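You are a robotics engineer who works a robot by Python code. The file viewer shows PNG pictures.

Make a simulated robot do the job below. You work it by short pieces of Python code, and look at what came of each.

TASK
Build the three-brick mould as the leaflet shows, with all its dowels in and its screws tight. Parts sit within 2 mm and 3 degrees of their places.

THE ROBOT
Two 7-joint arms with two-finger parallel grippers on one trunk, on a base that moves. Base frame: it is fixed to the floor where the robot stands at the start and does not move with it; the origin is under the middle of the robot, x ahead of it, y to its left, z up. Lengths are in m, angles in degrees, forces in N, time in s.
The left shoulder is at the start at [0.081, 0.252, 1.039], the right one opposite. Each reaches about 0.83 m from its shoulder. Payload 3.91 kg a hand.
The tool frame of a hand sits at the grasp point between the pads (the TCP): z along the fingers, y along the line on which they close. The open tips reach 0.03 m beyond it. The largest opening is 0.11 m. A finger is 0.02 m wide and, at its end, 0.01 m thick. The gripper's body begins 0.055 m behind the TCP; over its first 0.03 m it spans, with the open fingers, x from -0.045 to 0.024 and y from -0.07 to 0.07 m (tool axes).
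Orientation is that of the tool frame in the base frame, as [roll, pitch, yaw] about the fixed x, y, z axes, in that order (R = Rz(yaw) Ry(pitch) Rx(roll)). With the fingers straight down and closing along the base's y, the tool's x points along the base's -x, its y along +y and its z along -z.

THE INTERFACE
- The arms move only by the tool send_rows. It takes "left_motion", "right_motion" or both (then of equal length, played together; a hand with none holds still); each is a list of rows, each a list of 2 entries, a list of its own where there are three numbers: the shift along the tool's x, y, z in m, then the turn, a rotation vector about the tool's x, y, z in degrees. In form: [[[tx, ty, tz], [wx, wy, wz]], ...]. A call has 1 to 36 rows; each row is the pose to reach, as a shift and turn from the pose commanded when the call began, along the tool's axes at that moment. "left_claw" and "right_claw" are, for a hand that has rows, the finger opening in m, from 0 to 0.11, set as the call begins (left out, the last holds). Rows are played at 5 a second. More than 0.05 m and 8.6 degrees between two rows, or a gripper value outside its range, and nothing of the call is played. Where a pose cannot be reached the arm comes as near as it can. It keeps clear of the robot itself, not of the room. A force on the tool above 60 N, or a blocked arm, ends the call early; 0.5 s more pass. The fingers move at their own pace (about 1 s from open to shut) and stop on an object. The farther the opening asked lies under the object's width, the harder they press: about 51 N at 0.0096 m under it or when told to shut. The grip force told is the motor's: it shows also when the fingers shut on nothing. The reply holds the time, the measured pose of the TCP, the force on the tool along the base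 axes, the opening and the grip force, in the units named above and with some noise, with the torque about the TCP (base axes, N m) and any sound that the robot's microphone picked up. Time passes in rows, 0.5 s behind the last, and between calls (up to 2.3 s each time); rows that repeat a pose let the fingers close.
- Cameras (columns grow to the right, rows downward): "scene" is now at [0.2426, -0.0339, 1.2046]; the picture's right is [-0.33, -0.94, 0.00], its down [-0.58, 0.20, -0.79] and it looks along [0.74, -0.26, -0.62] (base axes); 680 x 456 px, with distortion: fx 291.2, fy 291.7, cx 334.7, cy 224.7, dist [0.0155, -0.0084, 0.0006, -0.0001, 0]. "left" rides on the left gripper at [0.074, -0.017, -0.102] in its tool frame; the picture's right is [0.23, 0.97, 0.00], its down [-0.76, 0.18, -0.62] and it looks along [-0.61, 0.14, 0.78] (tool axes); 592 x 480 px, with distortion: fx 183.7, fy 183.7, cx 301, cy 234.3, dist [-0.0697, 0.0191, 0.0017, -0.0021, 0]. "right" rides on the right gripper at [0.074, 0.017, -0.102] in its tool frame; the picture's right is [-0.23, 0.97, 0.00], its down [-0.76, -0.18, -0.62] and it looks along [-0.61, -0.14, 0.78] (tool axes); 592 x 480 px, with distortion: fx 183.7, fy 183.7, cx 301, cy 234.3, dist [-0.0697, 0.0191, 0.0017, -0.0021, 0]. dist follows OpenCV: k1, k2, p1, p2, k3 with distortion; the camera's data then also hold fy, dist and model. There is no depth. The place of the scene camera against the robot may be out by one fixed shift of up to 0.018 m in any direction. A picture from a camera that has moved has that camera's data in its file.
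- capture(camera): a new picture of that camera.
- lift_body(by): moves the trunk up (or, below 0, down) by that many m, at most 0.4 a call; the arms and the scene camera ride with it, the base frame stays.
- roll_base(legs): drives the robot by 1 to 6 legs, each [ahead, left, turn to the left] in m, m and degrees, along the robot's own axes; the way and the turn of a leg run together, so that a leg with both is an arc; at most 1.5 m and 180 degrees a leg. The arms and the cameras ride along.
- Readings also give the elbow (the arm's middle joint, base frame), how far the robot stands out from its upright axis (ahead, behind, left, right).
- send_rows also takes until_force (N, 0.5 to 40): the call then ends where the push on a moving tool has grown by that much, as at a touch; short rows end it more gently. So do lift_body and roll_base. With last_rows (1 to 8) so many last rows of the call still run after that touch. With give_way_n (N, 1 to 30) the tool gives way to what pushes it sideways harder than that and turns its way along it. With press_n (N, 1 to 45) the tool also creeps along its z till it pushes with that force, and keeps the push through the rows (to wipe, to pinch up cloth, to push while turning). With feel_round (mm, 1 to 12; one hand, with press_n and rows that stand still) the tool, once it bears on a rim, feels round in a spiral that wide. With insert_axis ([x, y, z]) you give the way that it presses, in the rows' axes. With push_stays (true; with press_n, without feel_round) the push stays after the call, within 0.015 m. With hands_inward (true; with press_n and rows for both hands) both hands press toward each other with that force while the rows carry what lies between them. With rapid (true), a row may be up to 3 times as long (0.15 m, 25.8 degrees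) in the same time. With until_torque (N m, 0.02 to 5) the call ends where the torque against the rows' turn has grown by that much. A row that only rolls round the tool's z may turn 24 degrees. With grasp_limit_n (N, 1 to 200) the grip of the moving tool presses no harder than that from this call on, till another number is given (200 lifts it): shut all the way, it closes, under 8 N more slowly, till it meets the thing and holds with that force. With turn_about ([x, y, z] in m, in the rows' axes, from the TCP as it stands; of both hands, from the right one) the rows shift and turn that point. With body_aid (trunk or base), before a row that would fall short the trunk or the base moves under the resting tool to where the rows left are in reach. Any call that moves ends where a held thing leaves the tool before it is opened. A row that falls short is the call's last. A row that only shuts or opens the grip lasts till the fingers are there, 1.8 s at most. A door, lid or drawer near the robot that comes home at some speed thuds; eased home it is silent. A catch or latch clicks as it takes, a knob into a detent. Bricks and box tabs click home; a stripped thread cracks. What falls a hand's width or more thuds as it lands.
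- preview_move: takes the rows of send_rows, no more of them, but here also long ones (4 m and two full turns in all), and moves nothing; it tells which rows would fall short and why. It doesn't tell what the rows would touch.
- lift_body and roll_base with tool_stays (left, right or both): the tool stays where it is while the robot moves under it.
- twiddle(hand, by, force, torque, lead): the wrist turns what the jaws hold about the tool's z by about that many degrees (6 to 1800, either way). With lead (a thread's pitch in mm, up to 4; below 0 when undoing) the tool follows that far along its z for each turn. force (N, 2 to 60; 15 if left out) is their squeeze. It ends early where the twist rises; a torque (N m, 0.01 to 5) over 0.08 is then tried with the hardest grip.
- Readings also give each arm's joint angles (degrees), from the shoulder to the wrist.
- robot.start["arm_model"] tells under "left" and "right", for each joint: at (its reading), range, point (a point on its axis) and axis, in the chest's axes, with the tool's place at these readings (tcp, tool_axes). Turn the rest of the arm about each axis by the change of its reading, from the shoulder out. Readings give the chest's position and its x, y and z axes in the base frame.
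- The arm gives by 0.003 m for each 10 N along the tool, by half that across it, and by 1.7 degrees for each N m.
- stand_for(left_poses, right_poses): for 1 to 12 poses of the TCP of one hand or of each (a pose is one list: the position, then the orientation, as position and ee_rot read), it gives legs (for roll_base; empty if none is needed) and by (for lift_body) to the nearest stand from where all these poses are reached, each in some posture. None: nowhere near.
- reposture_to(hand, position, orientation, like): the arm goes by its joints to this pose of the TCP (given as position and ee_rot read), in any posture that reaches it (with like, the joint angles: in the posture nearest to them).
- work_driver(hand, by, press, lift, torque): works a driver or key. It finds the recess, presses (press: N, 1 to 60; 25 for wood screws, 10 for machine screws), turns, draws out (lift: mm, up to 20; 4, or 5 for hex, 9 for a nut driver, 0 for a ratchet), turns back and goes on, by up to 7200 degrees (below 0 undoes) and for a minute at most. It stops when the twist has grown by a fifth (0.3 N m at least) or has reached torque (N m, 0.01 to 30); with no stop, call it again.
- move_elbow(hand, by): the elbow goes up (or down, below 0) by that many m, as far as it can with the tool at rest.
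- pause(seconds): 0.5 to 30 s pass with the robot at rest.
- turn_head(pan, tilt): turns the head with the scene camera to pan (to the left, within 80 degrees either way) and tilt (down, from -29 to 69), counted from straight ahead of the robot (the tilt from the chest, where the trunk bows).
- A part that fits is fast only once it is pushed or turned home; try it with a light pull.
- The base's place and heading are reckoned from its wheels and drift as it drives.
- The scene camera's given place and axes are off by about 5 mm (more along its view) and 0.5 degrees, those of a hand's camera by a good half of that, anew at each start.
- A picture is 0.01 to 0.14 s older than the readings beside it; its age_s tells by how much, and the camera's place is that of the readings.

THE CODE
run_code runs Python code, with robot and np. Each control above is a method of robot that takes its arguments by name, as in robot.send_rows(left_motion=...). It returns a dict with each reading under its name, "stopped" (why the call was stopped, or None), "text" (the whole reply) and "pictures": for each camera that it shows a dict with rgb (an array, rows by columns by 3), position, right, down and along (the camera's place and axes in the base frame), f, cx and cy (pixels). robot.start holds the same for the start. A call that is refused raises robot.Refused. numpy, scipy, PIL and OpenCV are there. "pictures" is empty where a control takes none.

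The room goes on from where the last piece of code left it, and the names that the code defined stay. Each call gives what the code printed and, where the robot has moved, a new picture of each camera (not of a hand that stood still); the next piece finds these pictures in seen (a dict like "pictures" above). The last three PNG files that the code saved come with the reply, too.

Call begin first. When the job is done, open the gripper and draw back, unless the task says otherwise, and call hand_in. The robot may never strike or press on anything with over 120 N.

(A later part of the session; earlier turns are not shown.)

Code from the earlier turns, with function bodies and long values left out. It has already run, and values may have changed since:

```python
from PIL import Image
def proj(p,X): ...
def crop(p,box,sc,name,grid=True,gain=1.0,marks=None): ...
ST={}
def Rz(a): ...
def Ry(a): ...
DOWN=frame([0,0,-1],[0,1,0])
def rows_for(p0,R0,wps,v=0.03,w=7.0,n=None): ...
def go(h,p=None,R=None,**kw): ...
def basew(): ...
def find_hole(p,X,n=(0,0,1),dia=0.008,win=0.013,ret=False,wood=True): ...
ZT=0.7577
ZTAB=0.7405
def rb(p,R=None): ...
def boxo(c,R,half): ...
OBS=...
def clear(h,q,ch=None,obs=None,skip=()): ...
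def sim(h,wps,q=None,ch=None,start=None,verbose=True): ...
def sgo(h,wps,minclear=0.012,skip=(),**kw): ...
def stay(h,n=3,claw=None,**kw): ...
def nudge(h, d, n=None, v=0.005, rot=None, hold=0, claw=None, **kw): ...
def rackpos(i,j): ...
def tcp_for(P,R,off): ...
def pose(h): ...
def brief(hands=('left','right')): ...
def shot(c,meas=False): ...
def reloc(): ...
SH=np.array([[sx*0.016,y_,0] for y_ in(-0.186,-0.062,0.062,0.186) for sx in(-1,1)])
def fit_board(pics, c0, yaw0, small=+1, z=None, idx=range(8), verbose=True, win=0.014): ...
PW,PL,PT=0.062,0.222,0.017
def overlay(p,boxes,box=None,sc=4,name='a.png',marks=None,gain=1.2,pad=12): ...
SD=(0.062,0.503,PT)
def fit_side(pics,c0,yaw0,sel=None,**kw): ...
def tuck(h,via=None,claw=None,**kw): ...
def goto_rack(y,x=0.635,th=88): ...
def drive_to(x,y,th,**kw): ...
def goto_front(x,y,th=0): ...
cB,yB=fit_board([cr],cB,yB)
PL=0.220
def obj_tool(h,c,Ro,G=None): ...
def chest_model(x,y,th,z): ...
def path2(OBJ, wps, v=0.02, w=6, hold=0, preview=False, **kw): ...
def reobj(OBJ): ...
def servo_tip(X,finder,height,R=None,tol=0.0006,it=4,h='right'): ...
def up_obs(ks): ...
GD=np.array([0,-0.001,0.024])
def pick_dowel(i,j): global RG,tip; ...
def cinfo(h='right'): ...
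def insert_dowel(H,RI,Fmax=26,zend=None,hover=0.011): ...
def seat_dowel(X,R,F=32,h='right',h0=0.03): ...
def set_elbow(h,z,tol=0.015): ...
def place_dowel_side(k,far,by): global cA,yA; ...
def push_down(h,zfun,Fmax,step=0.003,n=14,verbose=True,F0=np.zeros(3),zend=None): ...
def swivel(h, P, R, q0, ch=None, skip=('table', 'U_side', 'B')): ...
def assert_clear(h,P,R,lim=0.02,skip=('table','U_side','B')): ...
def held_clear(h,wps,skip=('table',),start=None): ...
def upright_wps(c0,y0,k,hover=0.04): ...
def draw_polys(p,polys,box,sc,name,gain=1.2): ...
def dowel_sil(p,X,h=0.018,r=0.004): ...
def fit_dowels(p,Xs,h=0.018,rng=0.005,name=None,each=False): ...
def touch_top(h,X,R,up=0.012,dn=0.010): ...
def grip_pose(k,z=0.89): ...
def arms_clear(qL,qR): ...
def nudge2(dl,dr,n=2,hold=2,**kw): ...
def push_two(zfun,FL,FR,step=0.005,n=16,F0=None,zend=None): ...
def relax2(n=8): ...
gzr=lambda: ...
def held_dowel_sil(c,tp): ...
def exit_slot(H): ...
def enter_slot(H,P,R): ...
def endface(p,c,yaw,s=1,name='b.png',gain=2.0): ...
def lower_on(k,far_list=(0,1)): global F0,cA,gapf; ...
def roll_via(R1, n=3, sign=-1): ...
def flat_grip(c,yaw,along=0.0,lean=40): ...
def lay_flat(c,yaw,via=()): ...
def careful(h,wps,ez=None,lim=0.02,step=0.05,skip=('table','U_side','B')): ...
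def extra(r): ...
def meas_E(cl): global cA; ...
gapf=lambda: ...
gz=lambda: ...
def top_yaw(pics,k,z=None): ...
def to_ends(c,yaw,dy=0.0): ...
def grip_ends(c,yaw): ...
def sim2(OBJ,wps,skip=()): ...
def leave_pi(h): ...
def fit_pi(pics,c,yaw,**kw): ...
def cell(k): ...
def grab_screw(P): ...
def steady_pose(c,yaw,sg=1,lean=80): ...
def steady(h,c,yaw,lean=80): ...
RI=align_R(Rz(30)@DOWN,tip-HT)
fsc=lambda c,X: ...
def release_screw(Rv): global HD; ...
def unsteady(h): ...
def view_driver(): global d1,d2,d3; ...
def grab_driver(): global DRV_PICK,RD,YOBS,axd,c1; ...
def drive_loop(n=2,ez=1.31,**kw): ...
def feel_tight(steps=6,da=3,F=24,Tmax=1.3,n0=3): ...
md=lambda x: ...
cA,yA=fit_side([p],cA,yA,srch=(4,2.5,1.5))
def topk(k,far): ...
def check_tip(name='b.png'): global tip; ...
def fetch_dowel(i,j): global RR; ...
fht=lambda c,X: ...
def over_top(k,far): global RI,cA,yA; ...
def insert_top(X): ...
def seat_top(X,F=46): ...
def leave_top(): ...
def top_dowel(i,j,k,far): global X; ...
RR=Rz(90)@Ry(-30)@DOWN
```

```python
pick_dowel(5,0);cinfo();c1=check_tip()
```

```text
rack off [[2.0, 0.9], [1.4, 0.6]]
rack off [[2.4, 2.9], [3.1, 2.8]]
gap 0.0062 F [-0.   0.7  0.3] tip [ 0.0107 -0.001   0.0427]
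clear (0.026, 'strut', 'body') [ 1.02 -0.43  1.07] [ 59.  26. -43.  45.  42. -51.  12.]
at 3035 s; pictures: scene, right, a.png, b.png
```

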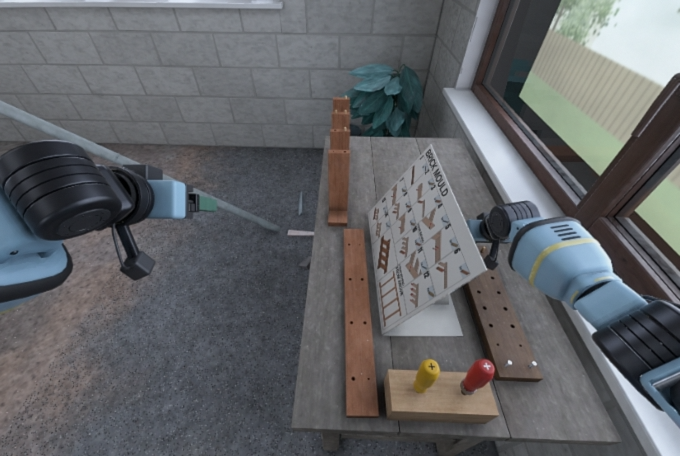

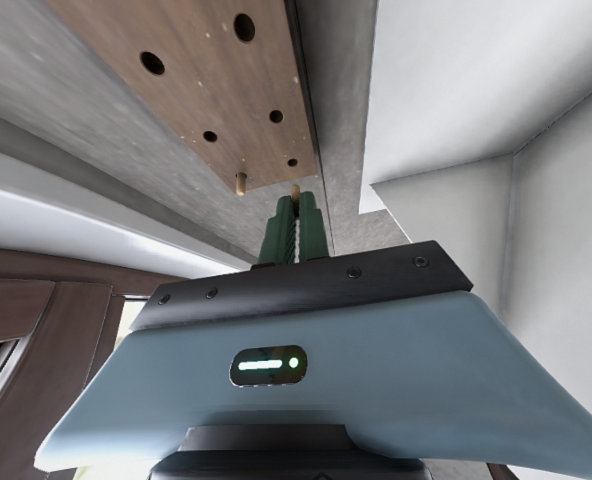

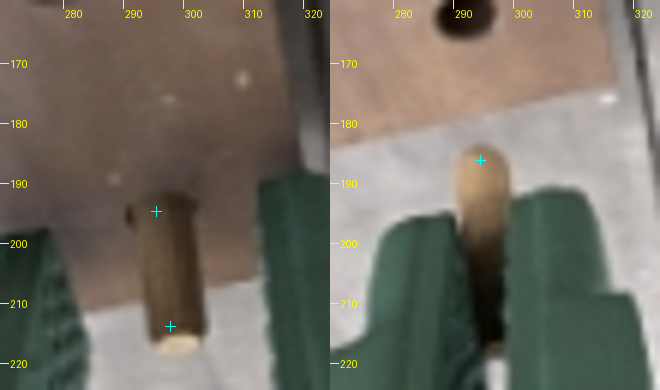

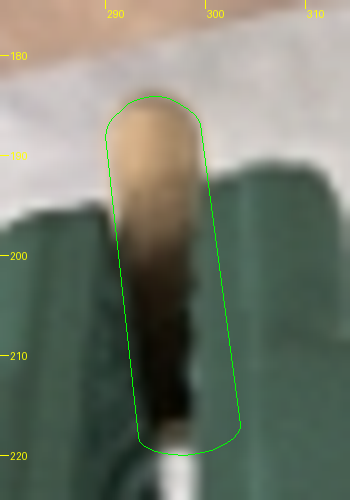

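```python
X=over_top(1,False);X,c=servo_tip(X,fht,0.011,R=RI,tol=0.0006)
insert_top(X);seat_top(X,47);leave_top()
```

```text
reloc shift [20.4 -8.3] rot -1.33 inl 15 / 15 med 0.15
reloc shift [-0.3  0.4] rot -0.01 inl 14 / 14 med 0.21
at [0.2216 0.3697 0.3794]
edge fit [  0.6167   0.3283 181.0881] n 369 med 0.09
clear (0.088, 'U_0', 'cam') [ 0.46 -0.11  1.17] [ 77.  48. -70. 120.  90. -72. -25.]
hole off [0.1 0.  0. ] 8.5
servo [[0.4, 1.5], [0.3, 0.3]]
stop -1.6; stop -2.3; stop -7.0; -6.4@4N -9.7@6N lat [-0. -4.]
touch 25.0
23.6@8N 20.9@14N 19.7@21N 16.8@26N 14.4@30N 11.5@35N 9.9@42N 9.9@46N lat [-2. -3.]
rest 9.7
at 3106 s; pictures: scene, right, left, a.png
```

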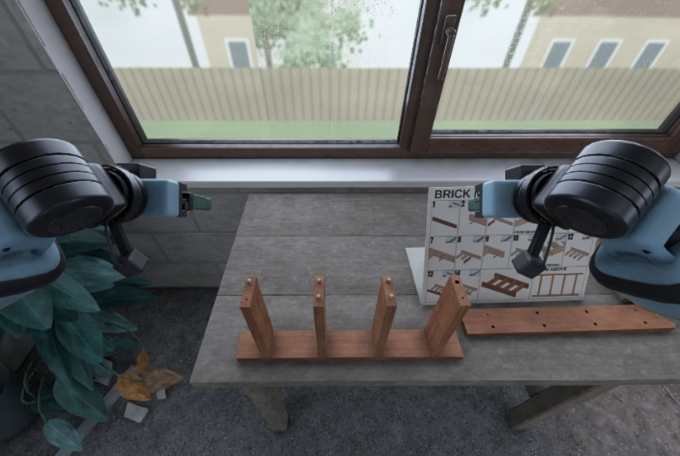

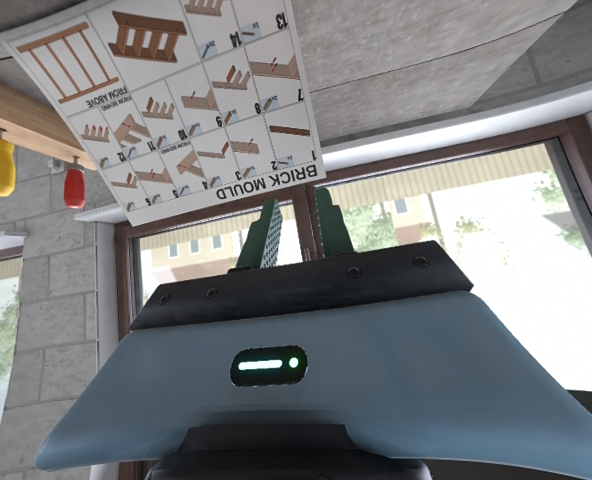

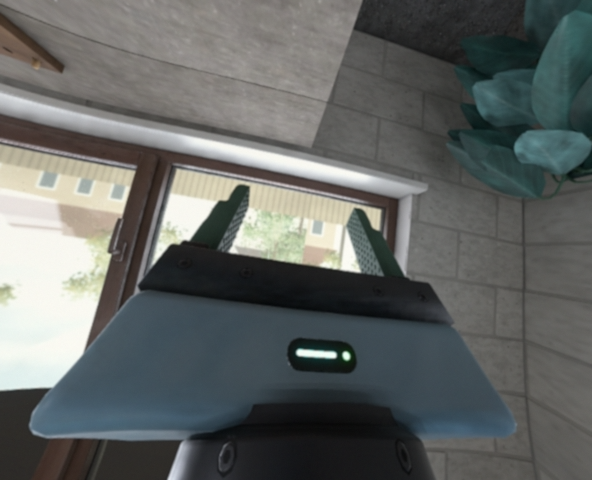

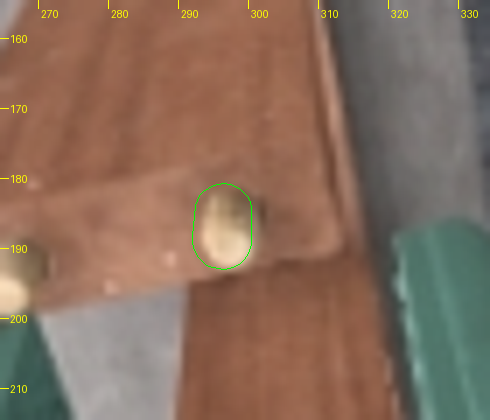

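```python
RR=Rz(90)@Ry(-30)@DOWN
goto_rack(-0.707,x=0.655,th=92);pick_dowel(5,1);cinfo();c1=check_tip()
X=over_top(0,True);X,c=servo_tip(X,fht,0.011,R=RI,tol=0.0006);nudge('right',[0,0.0006,0],n=1,hold=1)
insert_top(X);seat_top(X,47);leave_top()
```

```text
reloc shift [-2.4  3.3] rot 1.13 inl 26 / 26 med 0.21
reloc shift [-1.9  1.7] rot 0.16 inl 26 / 26 med 0.22
at [ 0.6539 -0.7042 92.0658]
rack off [[1.1, -0.7], [0.7, -0.9], [1.4, -0.7]]
rack off [[1.0, 0.3], [0.5, 0.1], [1.1, 0.4]]
gap 0.0061 F [-0.5  0.2  0.1] tip [ 0.011  -0.001   0.0427]
clear (0.071, 'strut', 'body') [ 1.04 -0.43  1.07] [ 59.  29. -42.  41.  46. -49.   4.]
reloc shift [ 6.4 -2.6] rot -0.70 inl 16 / 16 med 0.17
at [ 0.232   0.2455 -0.3353]
edge fit [  0.6166   0.3274 181.0163] n 353 med 0.10
clear (0.099, 'U_0', 'body') [ 0.48 -0.23  1.17] [ 79.  47. -71. 114.  92. -72. -28.]
hole off [-0.1  0.   0. ] 8.5
servo [[0.2, 1.8], [0.1, -0.5]]
stop -4.8; -4.7@4N -7.8@5N -10.8@6N lat [-0. -1.]
touch 23.1
20.9@12N 18.8@15N 15.6@24N 15.1@29N 12.7@34N 10.6@40N 10.1@41N 9.7@46N lat [-2. -1.]
rest 10.6
at 3198 s; pictures: scene, right, left, b.png, a.png
```

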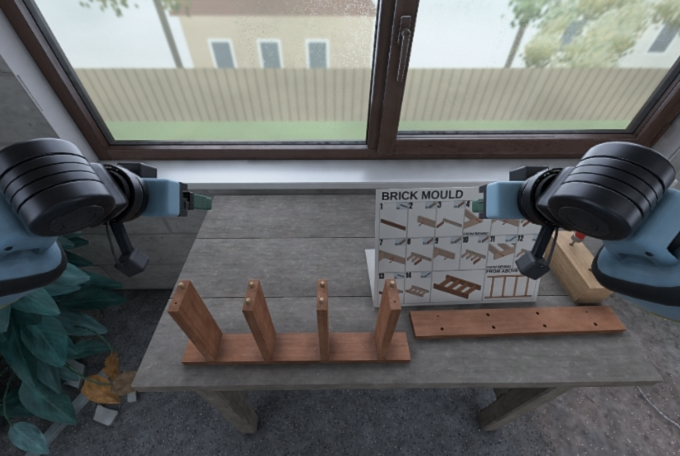

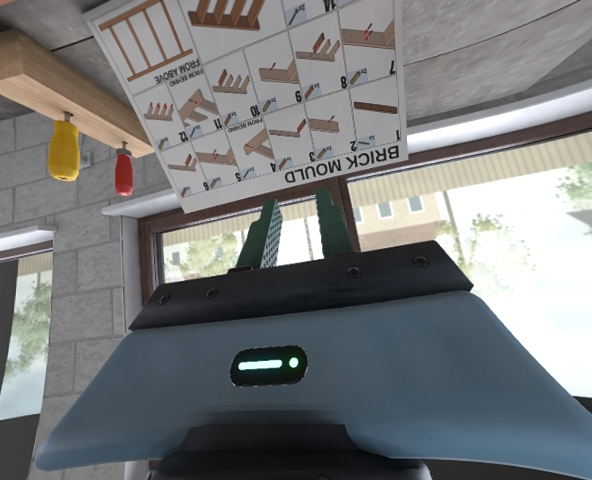

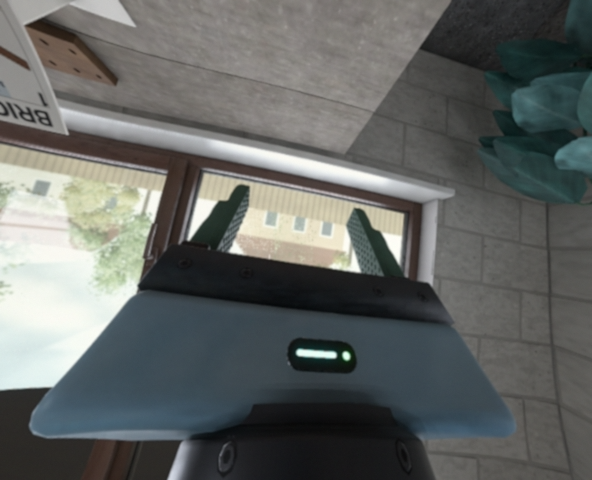

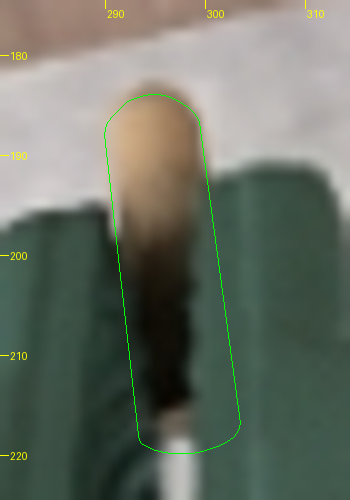

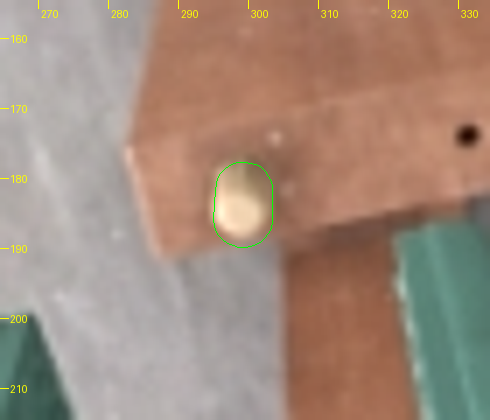

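```python
p=goto_front(0.235,-0.02)
cB,yB=fit_side([p],cB,yB);print(cB,yB)
RB=Rz(yB+90)@DOWN;PB=tcp_for([cB[0],cB[1],ZTAB+0.004],RB,[0,-0.001,0.03])
sgo('right',[([0.68,-0.24,1.0],Rz(45)@Ry(-15)@DOWN),(PB+[0,0,0.045],RB)],claw=0.077,hold=1,minclear=0.015);cinfo()
cr=shot('right');c_,y_=fit_side([cr],cB,yB,srch=(5,3,2));overlay(cr,[(c_-[0,0,PT/2],Rz(y_),SD)],name='a.png')
```

```text
reloc shift [ 1.5 -2.4] rot 0.17 inl 19 / 20 med 0.14
at [ 0.2327 -0.0268  0.435 ]
edge fit [ 0.6841 -0.2023  2.4546] n 410 med 0.20
[ 0.6841 -0.2023  0.7577] 2.4545502047779117
clear (0.028, 'strut', 'body') [ 0.47 -0.42  1.06] [ 56.  31. -68.  87.  54. -85. -42.]
edge fit [ 0.6829 -0.2023  2.5184] n 105 med 0.18
at 3205 s; pictures: scene, right, left, a.png
```

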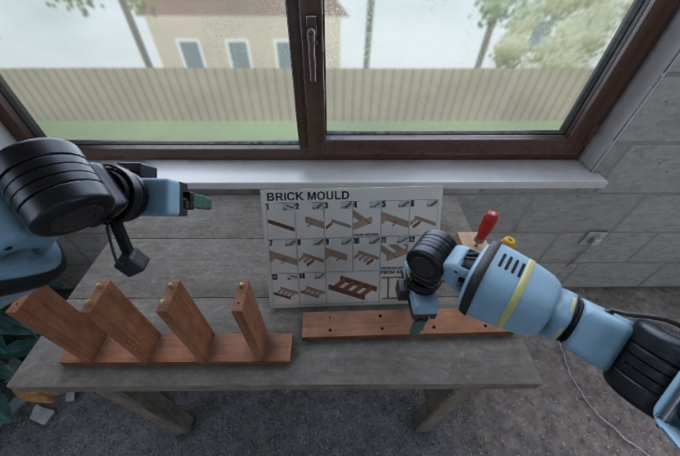

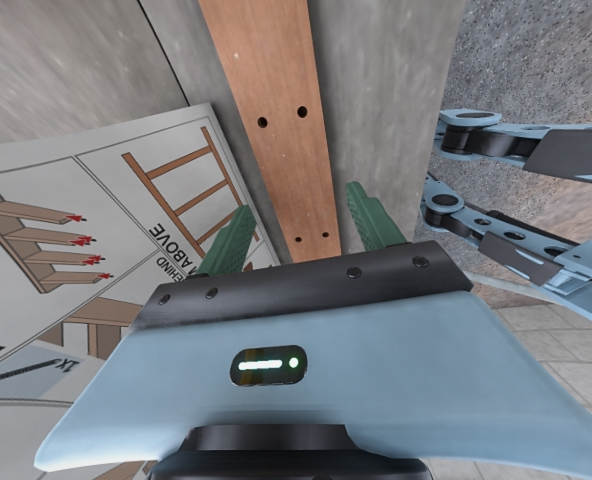

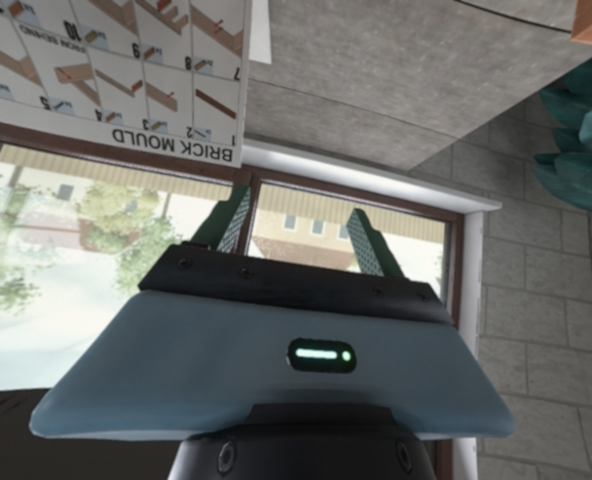

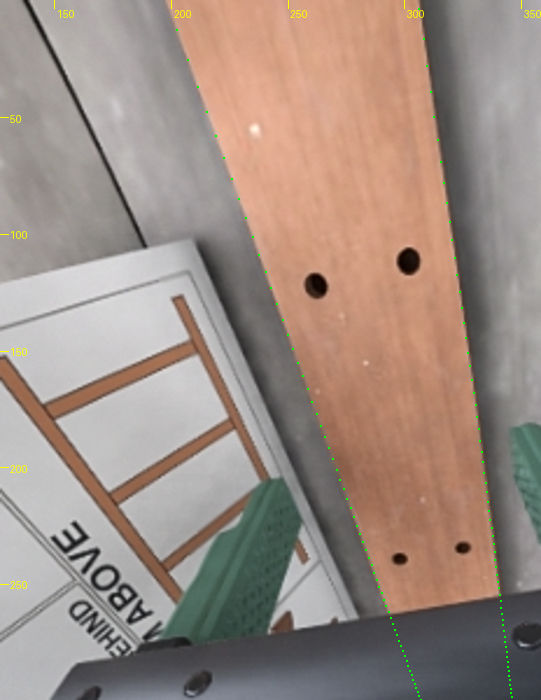

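```python
cB,yB=fit_board([cr],c_,y_,idx=[j for j in range(8) if abs(SH[j,1])<0.1])
yB=y_;RB=Rz(yB+90)@DOWN;PB=tcp_for([cB[0]-0.001,cB[1],ZTAB+0.004],RB,[0,-0.001,0.03])
r=go('right',PB,RB,v=0.004,until_force=3,hold=1);print(r['stopped'])
if not r['stopped']:
    stay('right',6,claw=0.04);brief('right');p0,R0=pose('right')
    nudge('right',[-0.004,0,0.012],v=0.003,hold=2);brief('right')
    c1_=np.array([0.61,-0.28,0]);d=(c1_-cB)*[1,1,0]
    go('right',p0+[-0.05,-0.015,0.012],R0,v=0.006)
    go('right',p0+d+[0,0,0.012],Rz(14-yB)@R0,v=0.006,w=1.5,hold=2);brief('right')
    sc=shot('scene');crop(sc,(280,280,560,420),3,'a.png')
```

```text
board [ 0.6829 -0.2013  0.7577] yaw 2.46 n 4 rms 0.33
None
R [ 0.682  -0.2008  0.7761] d [0.7 0.4 1.1] z [-0.     0.002 -1.   ] y [-0.999 -0.037 -0.   ] F [ 0.6 -0.9  0.7] T [ 0.05 -0.12  0.07] gap 0.0616 gf 50.8 J [ 53  29 -69  82  51 -80 -43]
R [ 0.6758 -0.2013  0.7889] d [-1.6 -0.1  1.9] z [-0.     0.002 -1.   ] y [-0.999 -0.037 -0.   ] F [ 0.2  0.6 -4.6] T [0.03 0.01 0.03] gap 0.0616 gf 51.4 J [ 53  30 -69  84  52 -82 -42]
R [ 0.6068 -0.28    0.7869] d [-1.  -0.1 -0. ] z [-0.001  0.005 -1.   ] y [-0.972 -0.236  0.   ] F [ 0.6 -0.1 -3.5] T [ 0.01 -0.03 -0.01] gap 0.0616 gf 51.3 J [ 48  47 -71 101  53 -76 -51]
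at 3216 s; pictures: scene, right, a.png
```

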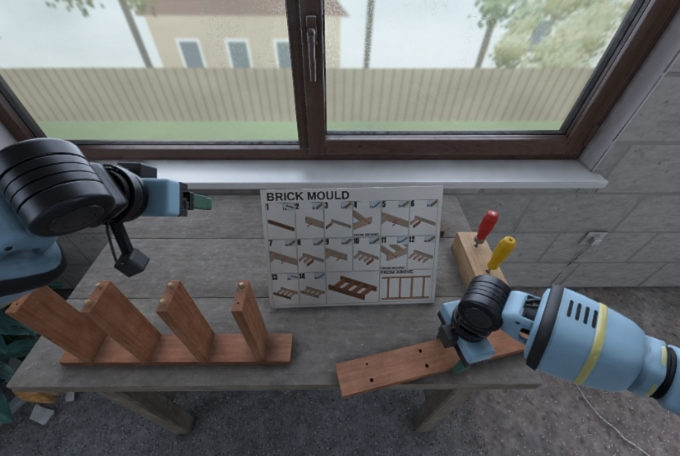

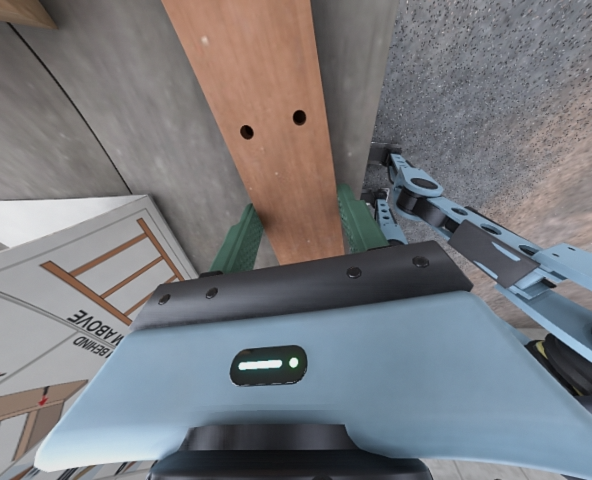

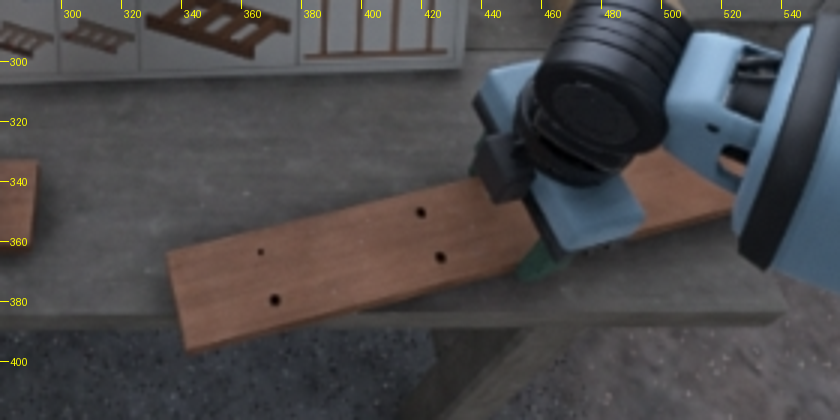

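```python
r=nudge('right',[0,0,-0.018],n=18,until_force=4);stay('right',2);brief('right')
stay('right',5,claw=0.085);nudge('right',[0,0,0.07],v=0.015)
tuck('right',via=[([0.64,-0.28,1.0],Rz(50)@Ry(-20)@DOWN)],claw=0.08);set_elbow('right',1.12)
cB,yB=np.array([0.608,-0.28,ZT]),14.
p=goto_front(0.608-0.38*np.cos(np.radians(14)),-0.28-0.38*np.sin(np.radians(14)),14)
cB,yB=fit_side([p],cB,yB);OBS['B']=boxo(cB-[0,0,PT/2],Rz(yB),np.array(SD)/2);overlay(p,[(cB-[0,0,PT/2],Rz(yB),SD)],name='a.png')
def ends_wps(h,c,yaw):
    Ro=Rz(yaw);P,R=obj_tool(h,c,Ro);sg=1 if h=='left' else -1;c2=np.array([c[0],c[1],0])
    return [(c2+Ro@[0.05,sg*0.28,1.08],Rz(yaw+sg*35)@Ry(-10)@DOWN),(c2+Ro@[0.0,sg*0.26,0.95],Rz(yaw+sg*80)@Ry(25)@DOWN),(P+Ro@[0,sg*0.01,0.05],R)]
c0=cB-[0,0,PT/2]
for h in('left','right'):sim(h,ends_wps(h,c0,yB)+[obj_tool(h,c0,Rz(yB))])
```

```text
R [ 0.6088 -0.2811  0.7755] d [0.2 0.1 0. ] z [-0.002  0.001 -1.   ] y [-0.972 -0.234  0.002] F [ 0.5  0.4 -2.2] T [-0.11 -0.03 -0.02] gap 0.0616 gf 51.4 J [ 47  47 -71  99  52 -75 -52]
reloc shift [4.  0.1] rot -0.00 inl 19 / 19 med 0.19
at [ 0.2442 -0.3679 13.9342]
edge fit [ 0.6096 -0.2853 13.8064] n 413 med 0.22
sim left err 0.0000 margin 1 clear (0.027, 'U_0', 'fore') q [ 22.  39. -33.  79.  97. -66.  87.]
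sim right err 0.0000 margin 1 clear (0.042, 'B', 'body') q [ 22.  39. -31.  77.  97. -68.  85.]
at 3230 s; pictures: scene, right, left, a.png
```

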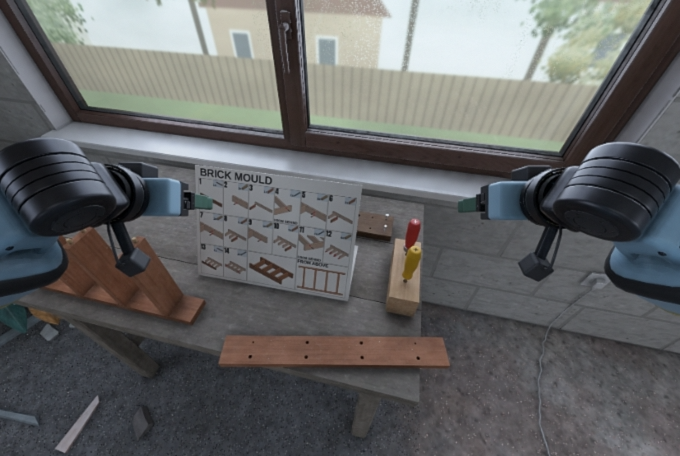

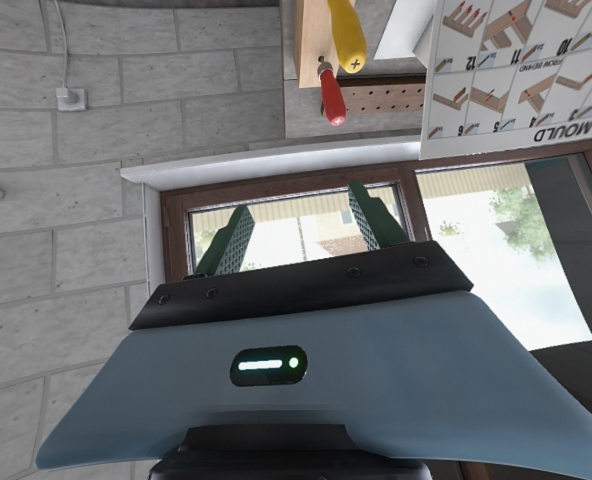

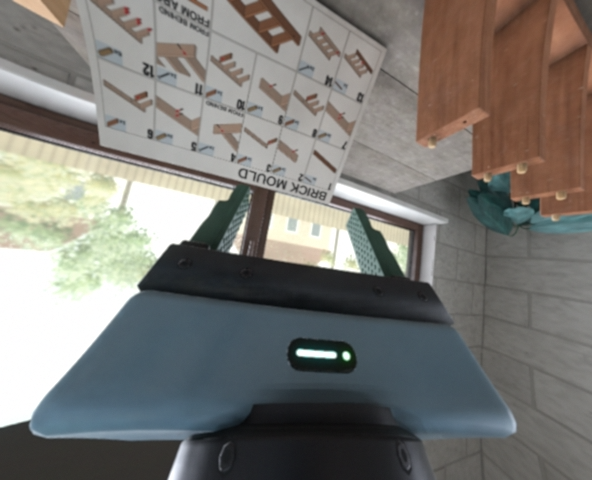

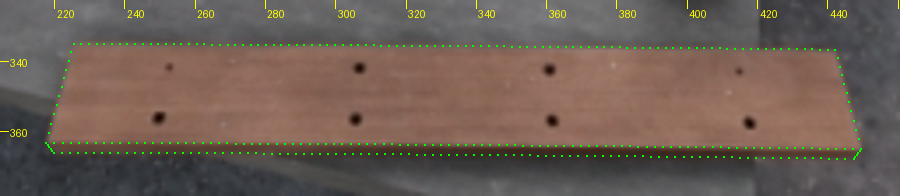

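```python
def ends_wps(h,c,yaw):
    Ro=Rz(yaw);P,R=obj_tool(h,c,Ro);sg=1 if h=='left' else -1;c2=np.array([c[0],c[1],0])
    return [(c2+Ro@[0.03,sg*0.25,1.07],Rz(yaw+sg*35)@Ry(-10)@DOWN),(c2+Ro@[-0.02,sg*0.25,0.93],Rz(yaw+sg*80)@Ry(25)@DOWN),(P+Ro@[-0.0,0,0.05],R)]
careful('left',ends_wps('left',c0,yB),lim=0.02,step=0.06,skip=('table',))
sgo('right',ends_wps('right',c0,yB),hold=1,claw=0.085);cinfo('right');stay('left',2)
cl=shot('left');cr=shot('right')
c_,y_=fit_board([cl,cr],cB,yB);cs,ys=fit_side([cl,cr],c_,y_,srch=(4,2.5,1.5))
overlay(cl,[(cs-[0,0,PT/2],Rz(ys),SD)],name='a.png');overlay(cr,[(cs-[0,0,PT/2],Rz(ys),SD)],name='b.png')
```

```text
clear (0.032, 'U_0', 'fore') [0.24 0.15 1.06] [ 34.  53. -54.  89. 112. -54.  91.]
clear (0.084, 'block', 'body') [ 0.47 -0.83  1.06] [ 32.  53. -50.  87. 112. -57.  89.]
board [ 0.6095 -0.2823  0.7577] yaw 13.10 n 12 rms 2.37
edge fit [ 0.609  -0.2806 13.3043] n 423 med 0.74
at 3246 s; pictures: scene, right, left, a.png, b.png
```

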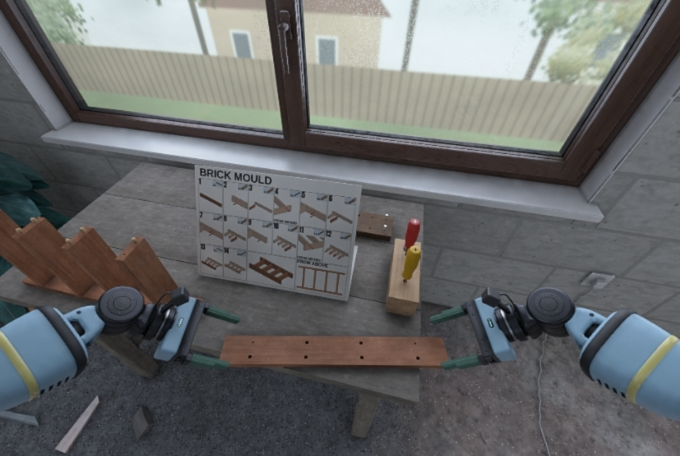

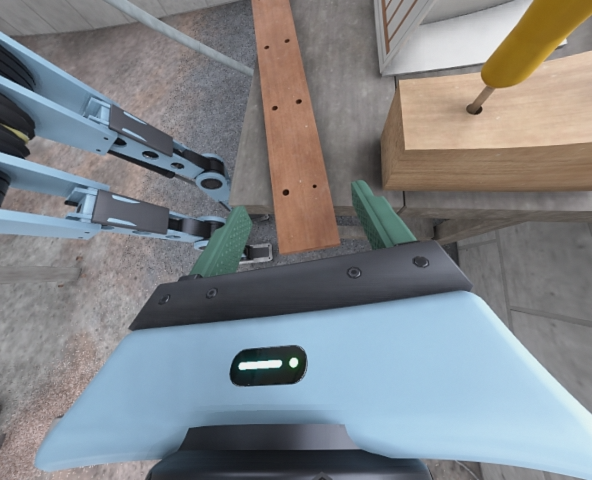

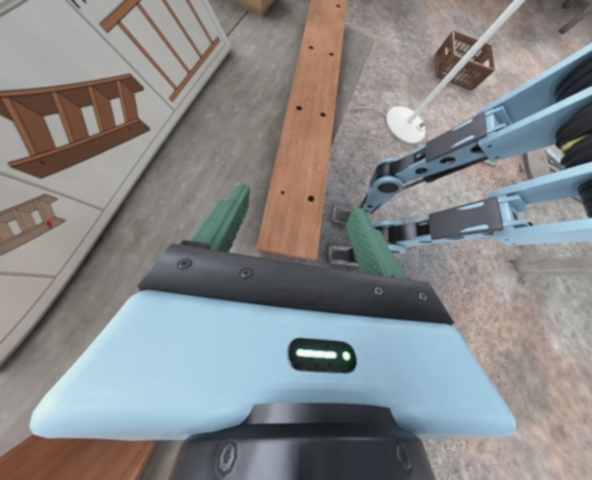

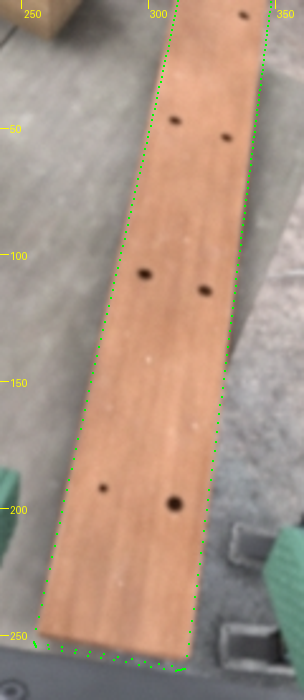

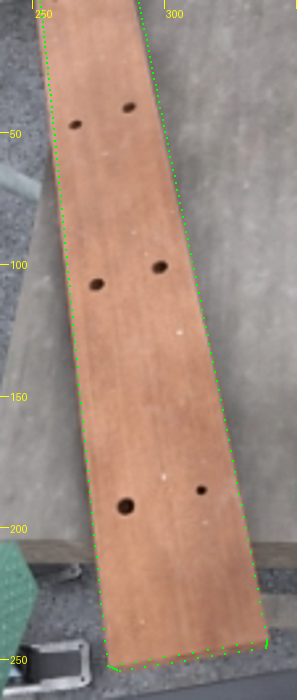

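```python
def end_holes(cam,c,Ro,sg,zf=PT/2):
    n=Ro[:,2];out=[]
    for sx,dia in((1,0.0047),(-1,0.008)):
        f=find_hole(cam,c+Ro@[sx*0.016,sg*0.186,zf],n=n,dia=dia,win=0.012,wood=False);out.append(None if f is None else f['P'])
    return out
c0=np.array([0.609,-0.282,ZT-PT/2]);Ro=Rz(13.4)
hl=end_holes(cl,c0,Ro,1);hr=end_holes(cr,c0,Ro,-1);ml,mr=np.mean(hl,0),np.mean(hr,0);print(ml,mr,np.linalg.norm(ml-mr),np.linalg.norm(hl[0]-hl[1]),np.linalg.norm(hr[0]-hr[1]))
c0=(ml+mr)/2-[0,0,PT/2];yB=np.degrees(np.arctan2(-(ml-mr)[0],(ml-mr)[1]));print(c0,yB)
OBJ=grip_ends(c0,yB);cinfo('left')
cl=shot('left');cr=shot('right');hl=end_holes(cl,c0,Rz(yB),1);hr=end_holes(cr,c0,Rz(yB),-1)
HB={'left':[cl['tR'].T@(x-cl['tp']) for x in hl],'right':[cr['tR'].T@(x-cr['tp']) for x in hr]};print(HB,np.linalg.norm(np.mean(hl,0)-np.mean(hr,0)),np.linalg.norm(hl[0]-hl[1]),np.linalg.norm(hr[0]-hr[1]))
Image.fromarray(np.hstack([np.array(crop(c_,(240,140,360,260),5,'a.png',marks=proj(c_,h_))) for c_,h_ in((cl,hl),(cr,hr))])).save('a.png')
```

```text
[ 0.5674 -0.1048  0.7577] [ 0.6516 -0.461   0.7577] 0.3660540032182774 0.032214016791202435 0.032401679884785616
[ 0.6095 -0.2829  0.7492] 13.29657912950416
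L [ 0.5541 -0.0495  0.7706] d [-0.4  0.7  2.1] z [ 0.182 -0.767 -0.616] y [-0.973 -0.23  -0.001] F [ 0.9 -0.3  0.5] T [-0.04 -0.04  0.01] gap 0.0616 gf 51.4 J [ 33  47 -54  78 112 -56  83]
R [ 0.6639 -0.5158  0.7679] d [-0.5 -0.2 -0.6] z [-0.179  0.767 -0.616] y [ 0.974  0.227 -0.001] F [2.2 0.8 2.4] T [-0.02 -0.05 -0.07] gap 0.0613 gf 50.9 J [ 30  47 -50  79 111 -56  83]
clear (0.026, 'U_0', 'fore') [0.25 0.13 1.04] [ 33.  47. -54.  78. 112. -56.  83.]
{'left': [array([ 0.025 , -0.0162,  0.0497]), array([0.0251, 0.0157, 0.0497])], 'right': [array([0.0255, 0.0153, 0.0503]), array([ 0.0254, -0.0171,  0.0502])]} 0.36846516031528137 0.0318777218069902 0.03237713243612609
at 3253 s; pictures: scene, right, left, a.png
```

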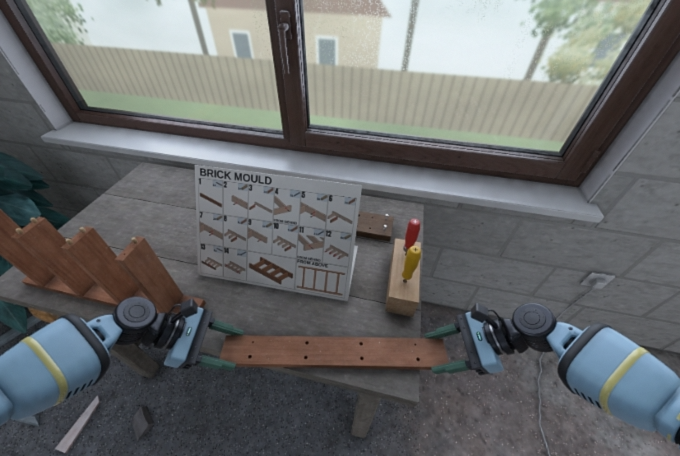

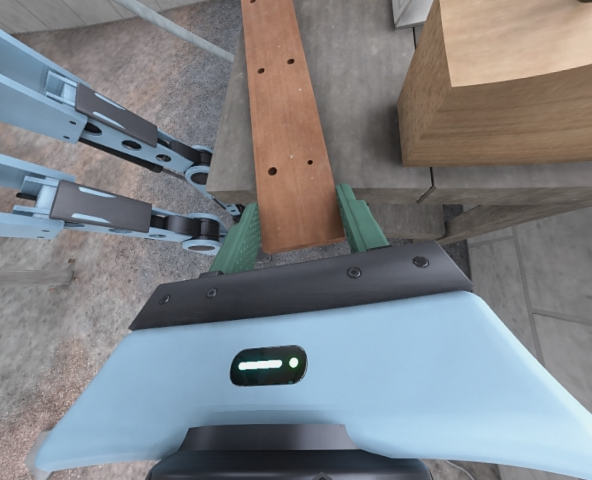

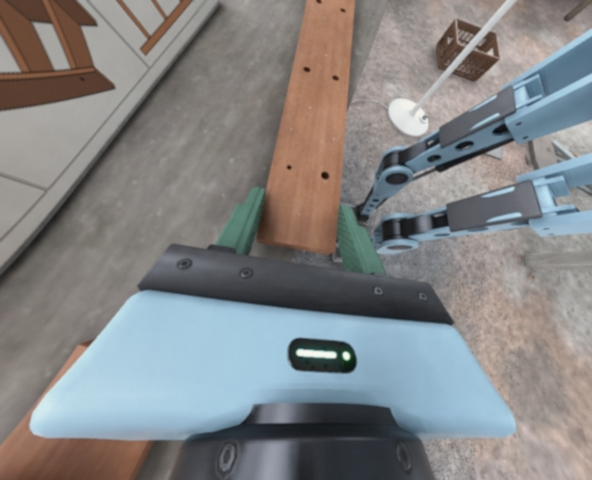

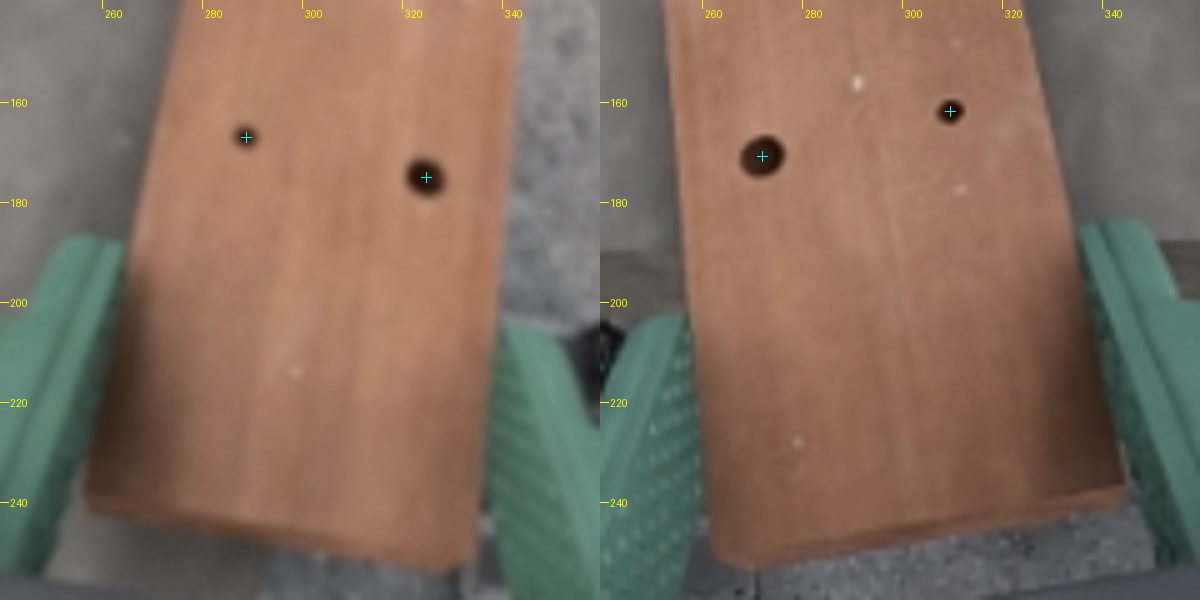

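```python
b=basew();Ro=Rz(yB);cU=np.array(rb([0.365,0,1.07]))
w=[(c0+[0,0,0.02],Ro),(c0+Ro@[-0.015,0,0.06],Ro),(cU,Rz(b[2]))]
del OBS['B']
rows=rows_for(OBJ['c'],OBJ['R'],w,0.03,8)
for h in('left','right'):sim(h,[obj_tool(h,c,R,OBJ['G']) for c,R in rows])
path2(OBJ,w,preview=True,v=0.04)
r=path2(OBJ,w[:1],v=0.005,hold=1);brief()
r=path2(OBJ,w[1:],v=0.02,hold=1);print(r['stopped']);brief()
for x_,y_,t_ in((0.235,-0.2,0),(0.235,-0.05,0),(0.235,0.1,0),(0.235,0.33,0)):
    ch=chest_model(x_,y_,t_,1.25);print(clear('left',ST['left_joint angles'],ch),clear('right',ST['right_joint angles'],ch))
```

```text
sim left err 0.0000 margin 26 clear (0.026, 'U_0', 'fore') q [ 51.  72. -42. 118. 120. -65. 122.]
sim right err 0.0000 margin 27 clear (0.077, 'block', 'body') q [ 49.  70. -39. 117. 119. -67. 124.]
10 every row is in reach
L [ 0.5554 -0.049   0.7909] d [0.9 1.2 2.4] z [ 0.183 -0.768 -0.614] y [-0.973 -0.23  -0.002] F [ 0.  -0.4 -1.5] T [-0.1  -0.02  0.04] gap 0.0616 gf 50.7 J [ 33  49 -53  82 112 -56  86]
R [ 0.6641 -0.5161  0.7885] d [-0.3 -0.4 -0. ] z [-0.178  0.766 -0.618] y [ 0.974  0.225 -0.001] F [ 0.3  0.2 -2.4] T [-0.1  -0.01 -0.01] gap 0.0613 gf 51.1 J [ 31  50 -50  83 111 -56  87]
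None
L [ 0.5428 -0.0491  1.091 ] d [ 1.3 -0.9  1. ] z [ 0.189 -0.762 -0.62 ] y [-0.971 -0.241  0.   ] F [ 2.1 -1.8 -2. ] T [0.34 0.08 0.26] gap 0.0616 gf 50.8 J [ 53  72 -44 118 121 -65 123]
R [ 0.6569 -0.5137  1.0907] d [ 0.6 -1.5  0.8] z [-0.188  0.762 -0.62 ] y [ 0.972  0.236 -0.004] F [-1.4  1.5 -1.9] T [-0.27 -0.07 -0.02] gap 0.0613 gf 50.7 J [ 49  70 -39 117 119 -67 124]
(0.1, 'U_0', 'body') (0.197, 'yel', 'body')
(0.097, 'U_1', 'body') (0.193, 'yel', 'body')
(0.097, 'U_2', 'body') (0.23, 'leaf', 'body')
(0.139, 'U_3', 'body') (0.134, 'U_0', 'body')
at 3258 s; pictures: scene, right, left
```

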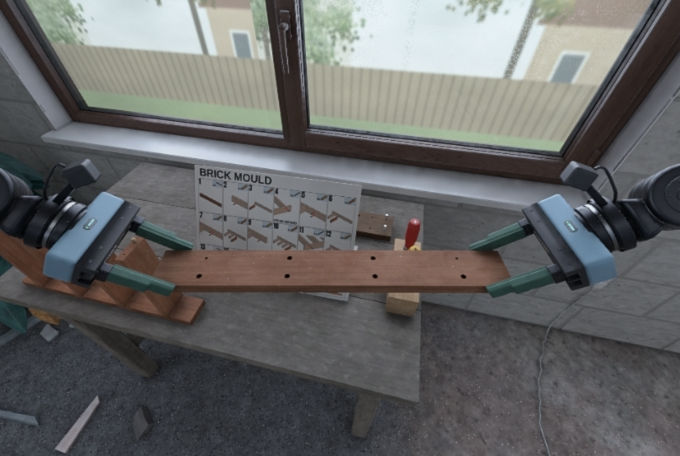

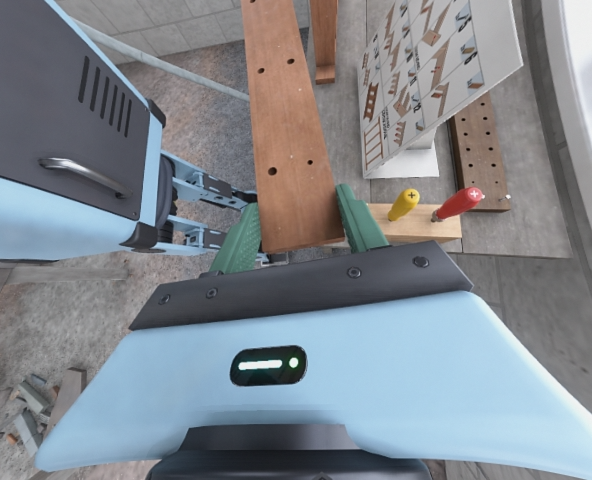

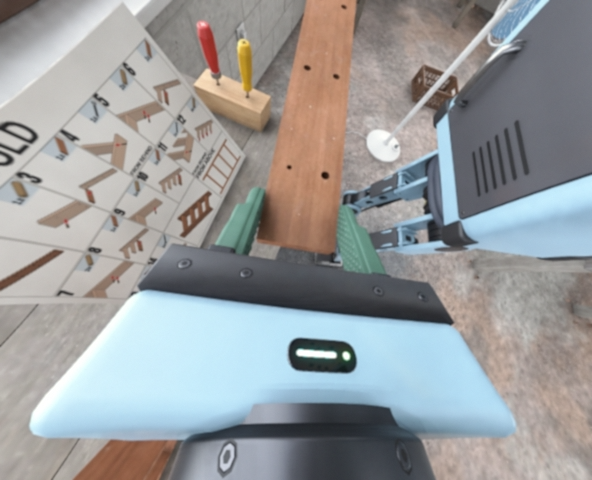

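```python
drive_to(0.22,-0.1,0)
try:reloc()
except RuntimeError as e:print(e)
drive_to(0.235,0.325,0)
try:p=reloc()
except RuntimeError as e:print(e);p=shot('scene')
print(basew());reobj(OBJ);print(OBJ['c']);brief()
cs,ys=fit_side([p],cA,yA,srch=(5,3,2));print(cA,yA)
FB=[([0.612,0.328,1.06],Rz(1))]+[([0.612,0.328,1.06],Rz(1)@Ry(-a)) for a in range(15,181,15)]
rows=rows_for(OBJ['c'],OBJ['R'],FB+[([0.6166,0.328,0.99],Rz(1)@Ry(-180))],0.03,8)
for h in('left','right'):sim(h,[obj_tool(h,c,R,OBJ['G']) for c,R in rows])
path2(OBJ,FB[:10],preview=True,v=0.04,w=8);
```

```text
reloc shift [-0.2  0.5] rot -0.31 inl 11 / 11 med 0.28
reloc shift [-4.5  2.8] rot -0.14 inl 7 / 7 med 0.17
[ 0.2339  0.3302 -0.1098]
[0.5999 0.3332 1.0703]
L [0.5998 0.5716 1.0903] d [0. 0. 0.] z [ 0.002 -0.789 -0.614] y [-1.    -0.001 -0.001] F [ 0.6 -0.1 -1.3] T [ 0.33 -0.02  0.28] gap 0.0616 gf 51.2 J [ 53  72 -44 117 121 -65 122]
R [0.6    0.0949 1.089 ] d [0. 0. 0.] z [-0.004  0.785 -0.62 ] y [ 1.     0.002 -0.004] F [-0.8 -0.4 -1. ] T [-0.07 -0.   -0.04] gap 0.0613 gf 51.1 J [ 49  70 -39 117 118 -67 124]
edge fit [  0.616    0.3242 180.815 ] n 367 med 0.09
[0.6166 0.3274 0.7577] 181.0162797430384
sim left err 0.0001 margin 5 clear (0.058, 'U_3', 'cam') q [  17.   15.    3.   71.  141. -102.  -94.]
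sim right err 0.0001 margin 10 clear (0.057, 'U_0', 'cam') q [  20.   14.    5.   67.  140. -105.  -92.]
19 every row is in reach
at 3266 s; pictures: scene, right, left
```

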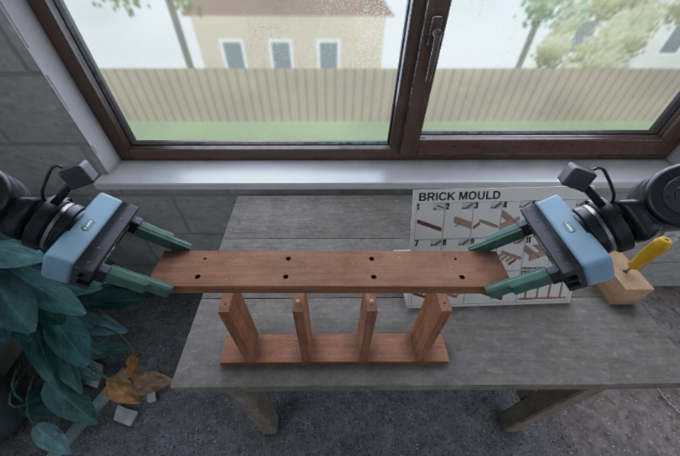

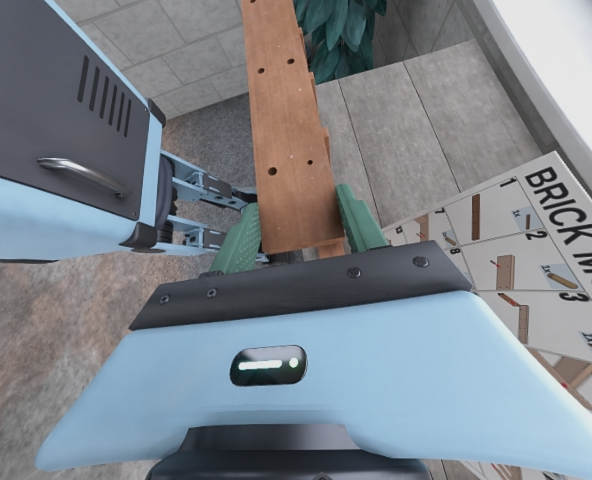

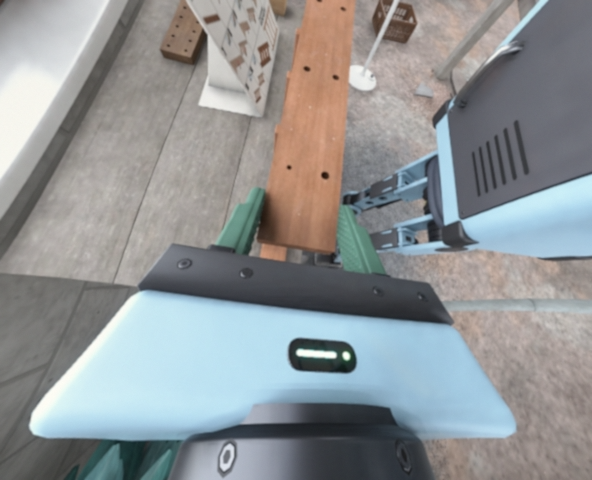

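```python
cA,yA=cs,ys;up_obs([0,1,2,3]);yw=yA-180
FB=[([cA[0],cA[1],1.06],Rz(yw))]+[([cA[0],cA[1],1.06],Rz(yw)@Ry(-a)) for a in range(15,181,15)]
r=path2(OBJ,FB[:7],v=0.015,w=6,hold=1);print(r['stopped']);brief()
r=path2(OBJ,FB[7:],preview=True,v=0.04,w=8)
if 'every row' in r['text']:
    r=path2(OBJ,FB[7:],v=0.015,w=6,hold=1);print(r['stopped'])
    RPB=Rz(yw)@Ry(180);ZTOP=ZT+PL-0.0006
    r=path2(OBJ,[([cA[0],cA[1],ZTOP+PT/2+0.030],RPB)],v=0.008,hold=3);brief();cinfo('left');cinfo('right')
    cl=shot('left');cr=shot('right')
    Image.fromarray(np.hstack([np.array(crop(c_,(230,60,370,260),4,'a.png',gain=1.6)) for c_ in(cl,cr)])).save('a.png')
```

```text
None
L [0.5935 0.564  1.0624] d [-0.3  1.   0.6] z [ 0.622 -0.783 -0.007] y [-0.002  0.008 -1.   ] F [-0.4 -0.2 -2.3] T [ 0.33  0.05 -0.27] gap 0.0616 gf 51.2 J [-12  56   0 130 130 -19  10]
R [0.5988 0.0861 1.0589] d [-0.4  0.3  0.2] z [ 0.602  0.799 -0.002] y [ 0.007 -0.003  1.   ] F [ 0.1 -0.6 -1.4] T [-0.05 -0.02  0.13] gap 0.0618 gf 51.0 J [-11  54   2 127 134 -25   8]
12 every row is in reach
None
L [0.6132 0.5658 0.9982] d [-0.1  1.4 -0. ] z [ 0.01  -0.786  0.618] y [1.    0.014 0.001] F [ 0.   3.  -2.3] T [ 0.25 -0.04 -0.07] gap 0.0613 gf 50.6 J [  16   11    8   77  138 -100  -87]
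R [0.6195 0.0868 0.9947] d [ 0.8  0.4 -0. ] z [-0.005  0.788  0.616] y [-1.    -0.01   0.005] F [-0.7 -3.6 -2.4] T [-0.27  0.02 -0.3 ] gap 0.0612 gf 50.6 J [  19   12    9   73  138 -103  -86]
clear (0.06, 'U_3', 'cam') [0.31 0.65 0.93] [  16.   11.    8.   77.  138. -100.  -87.]
clear (0.055, 'U_0', 'cam') [0.33 0.   0.94] [  19.   12.    9.   73.  138. -103.  -86.]
at 3277 s; pictures: scene, right, left, a.png
```

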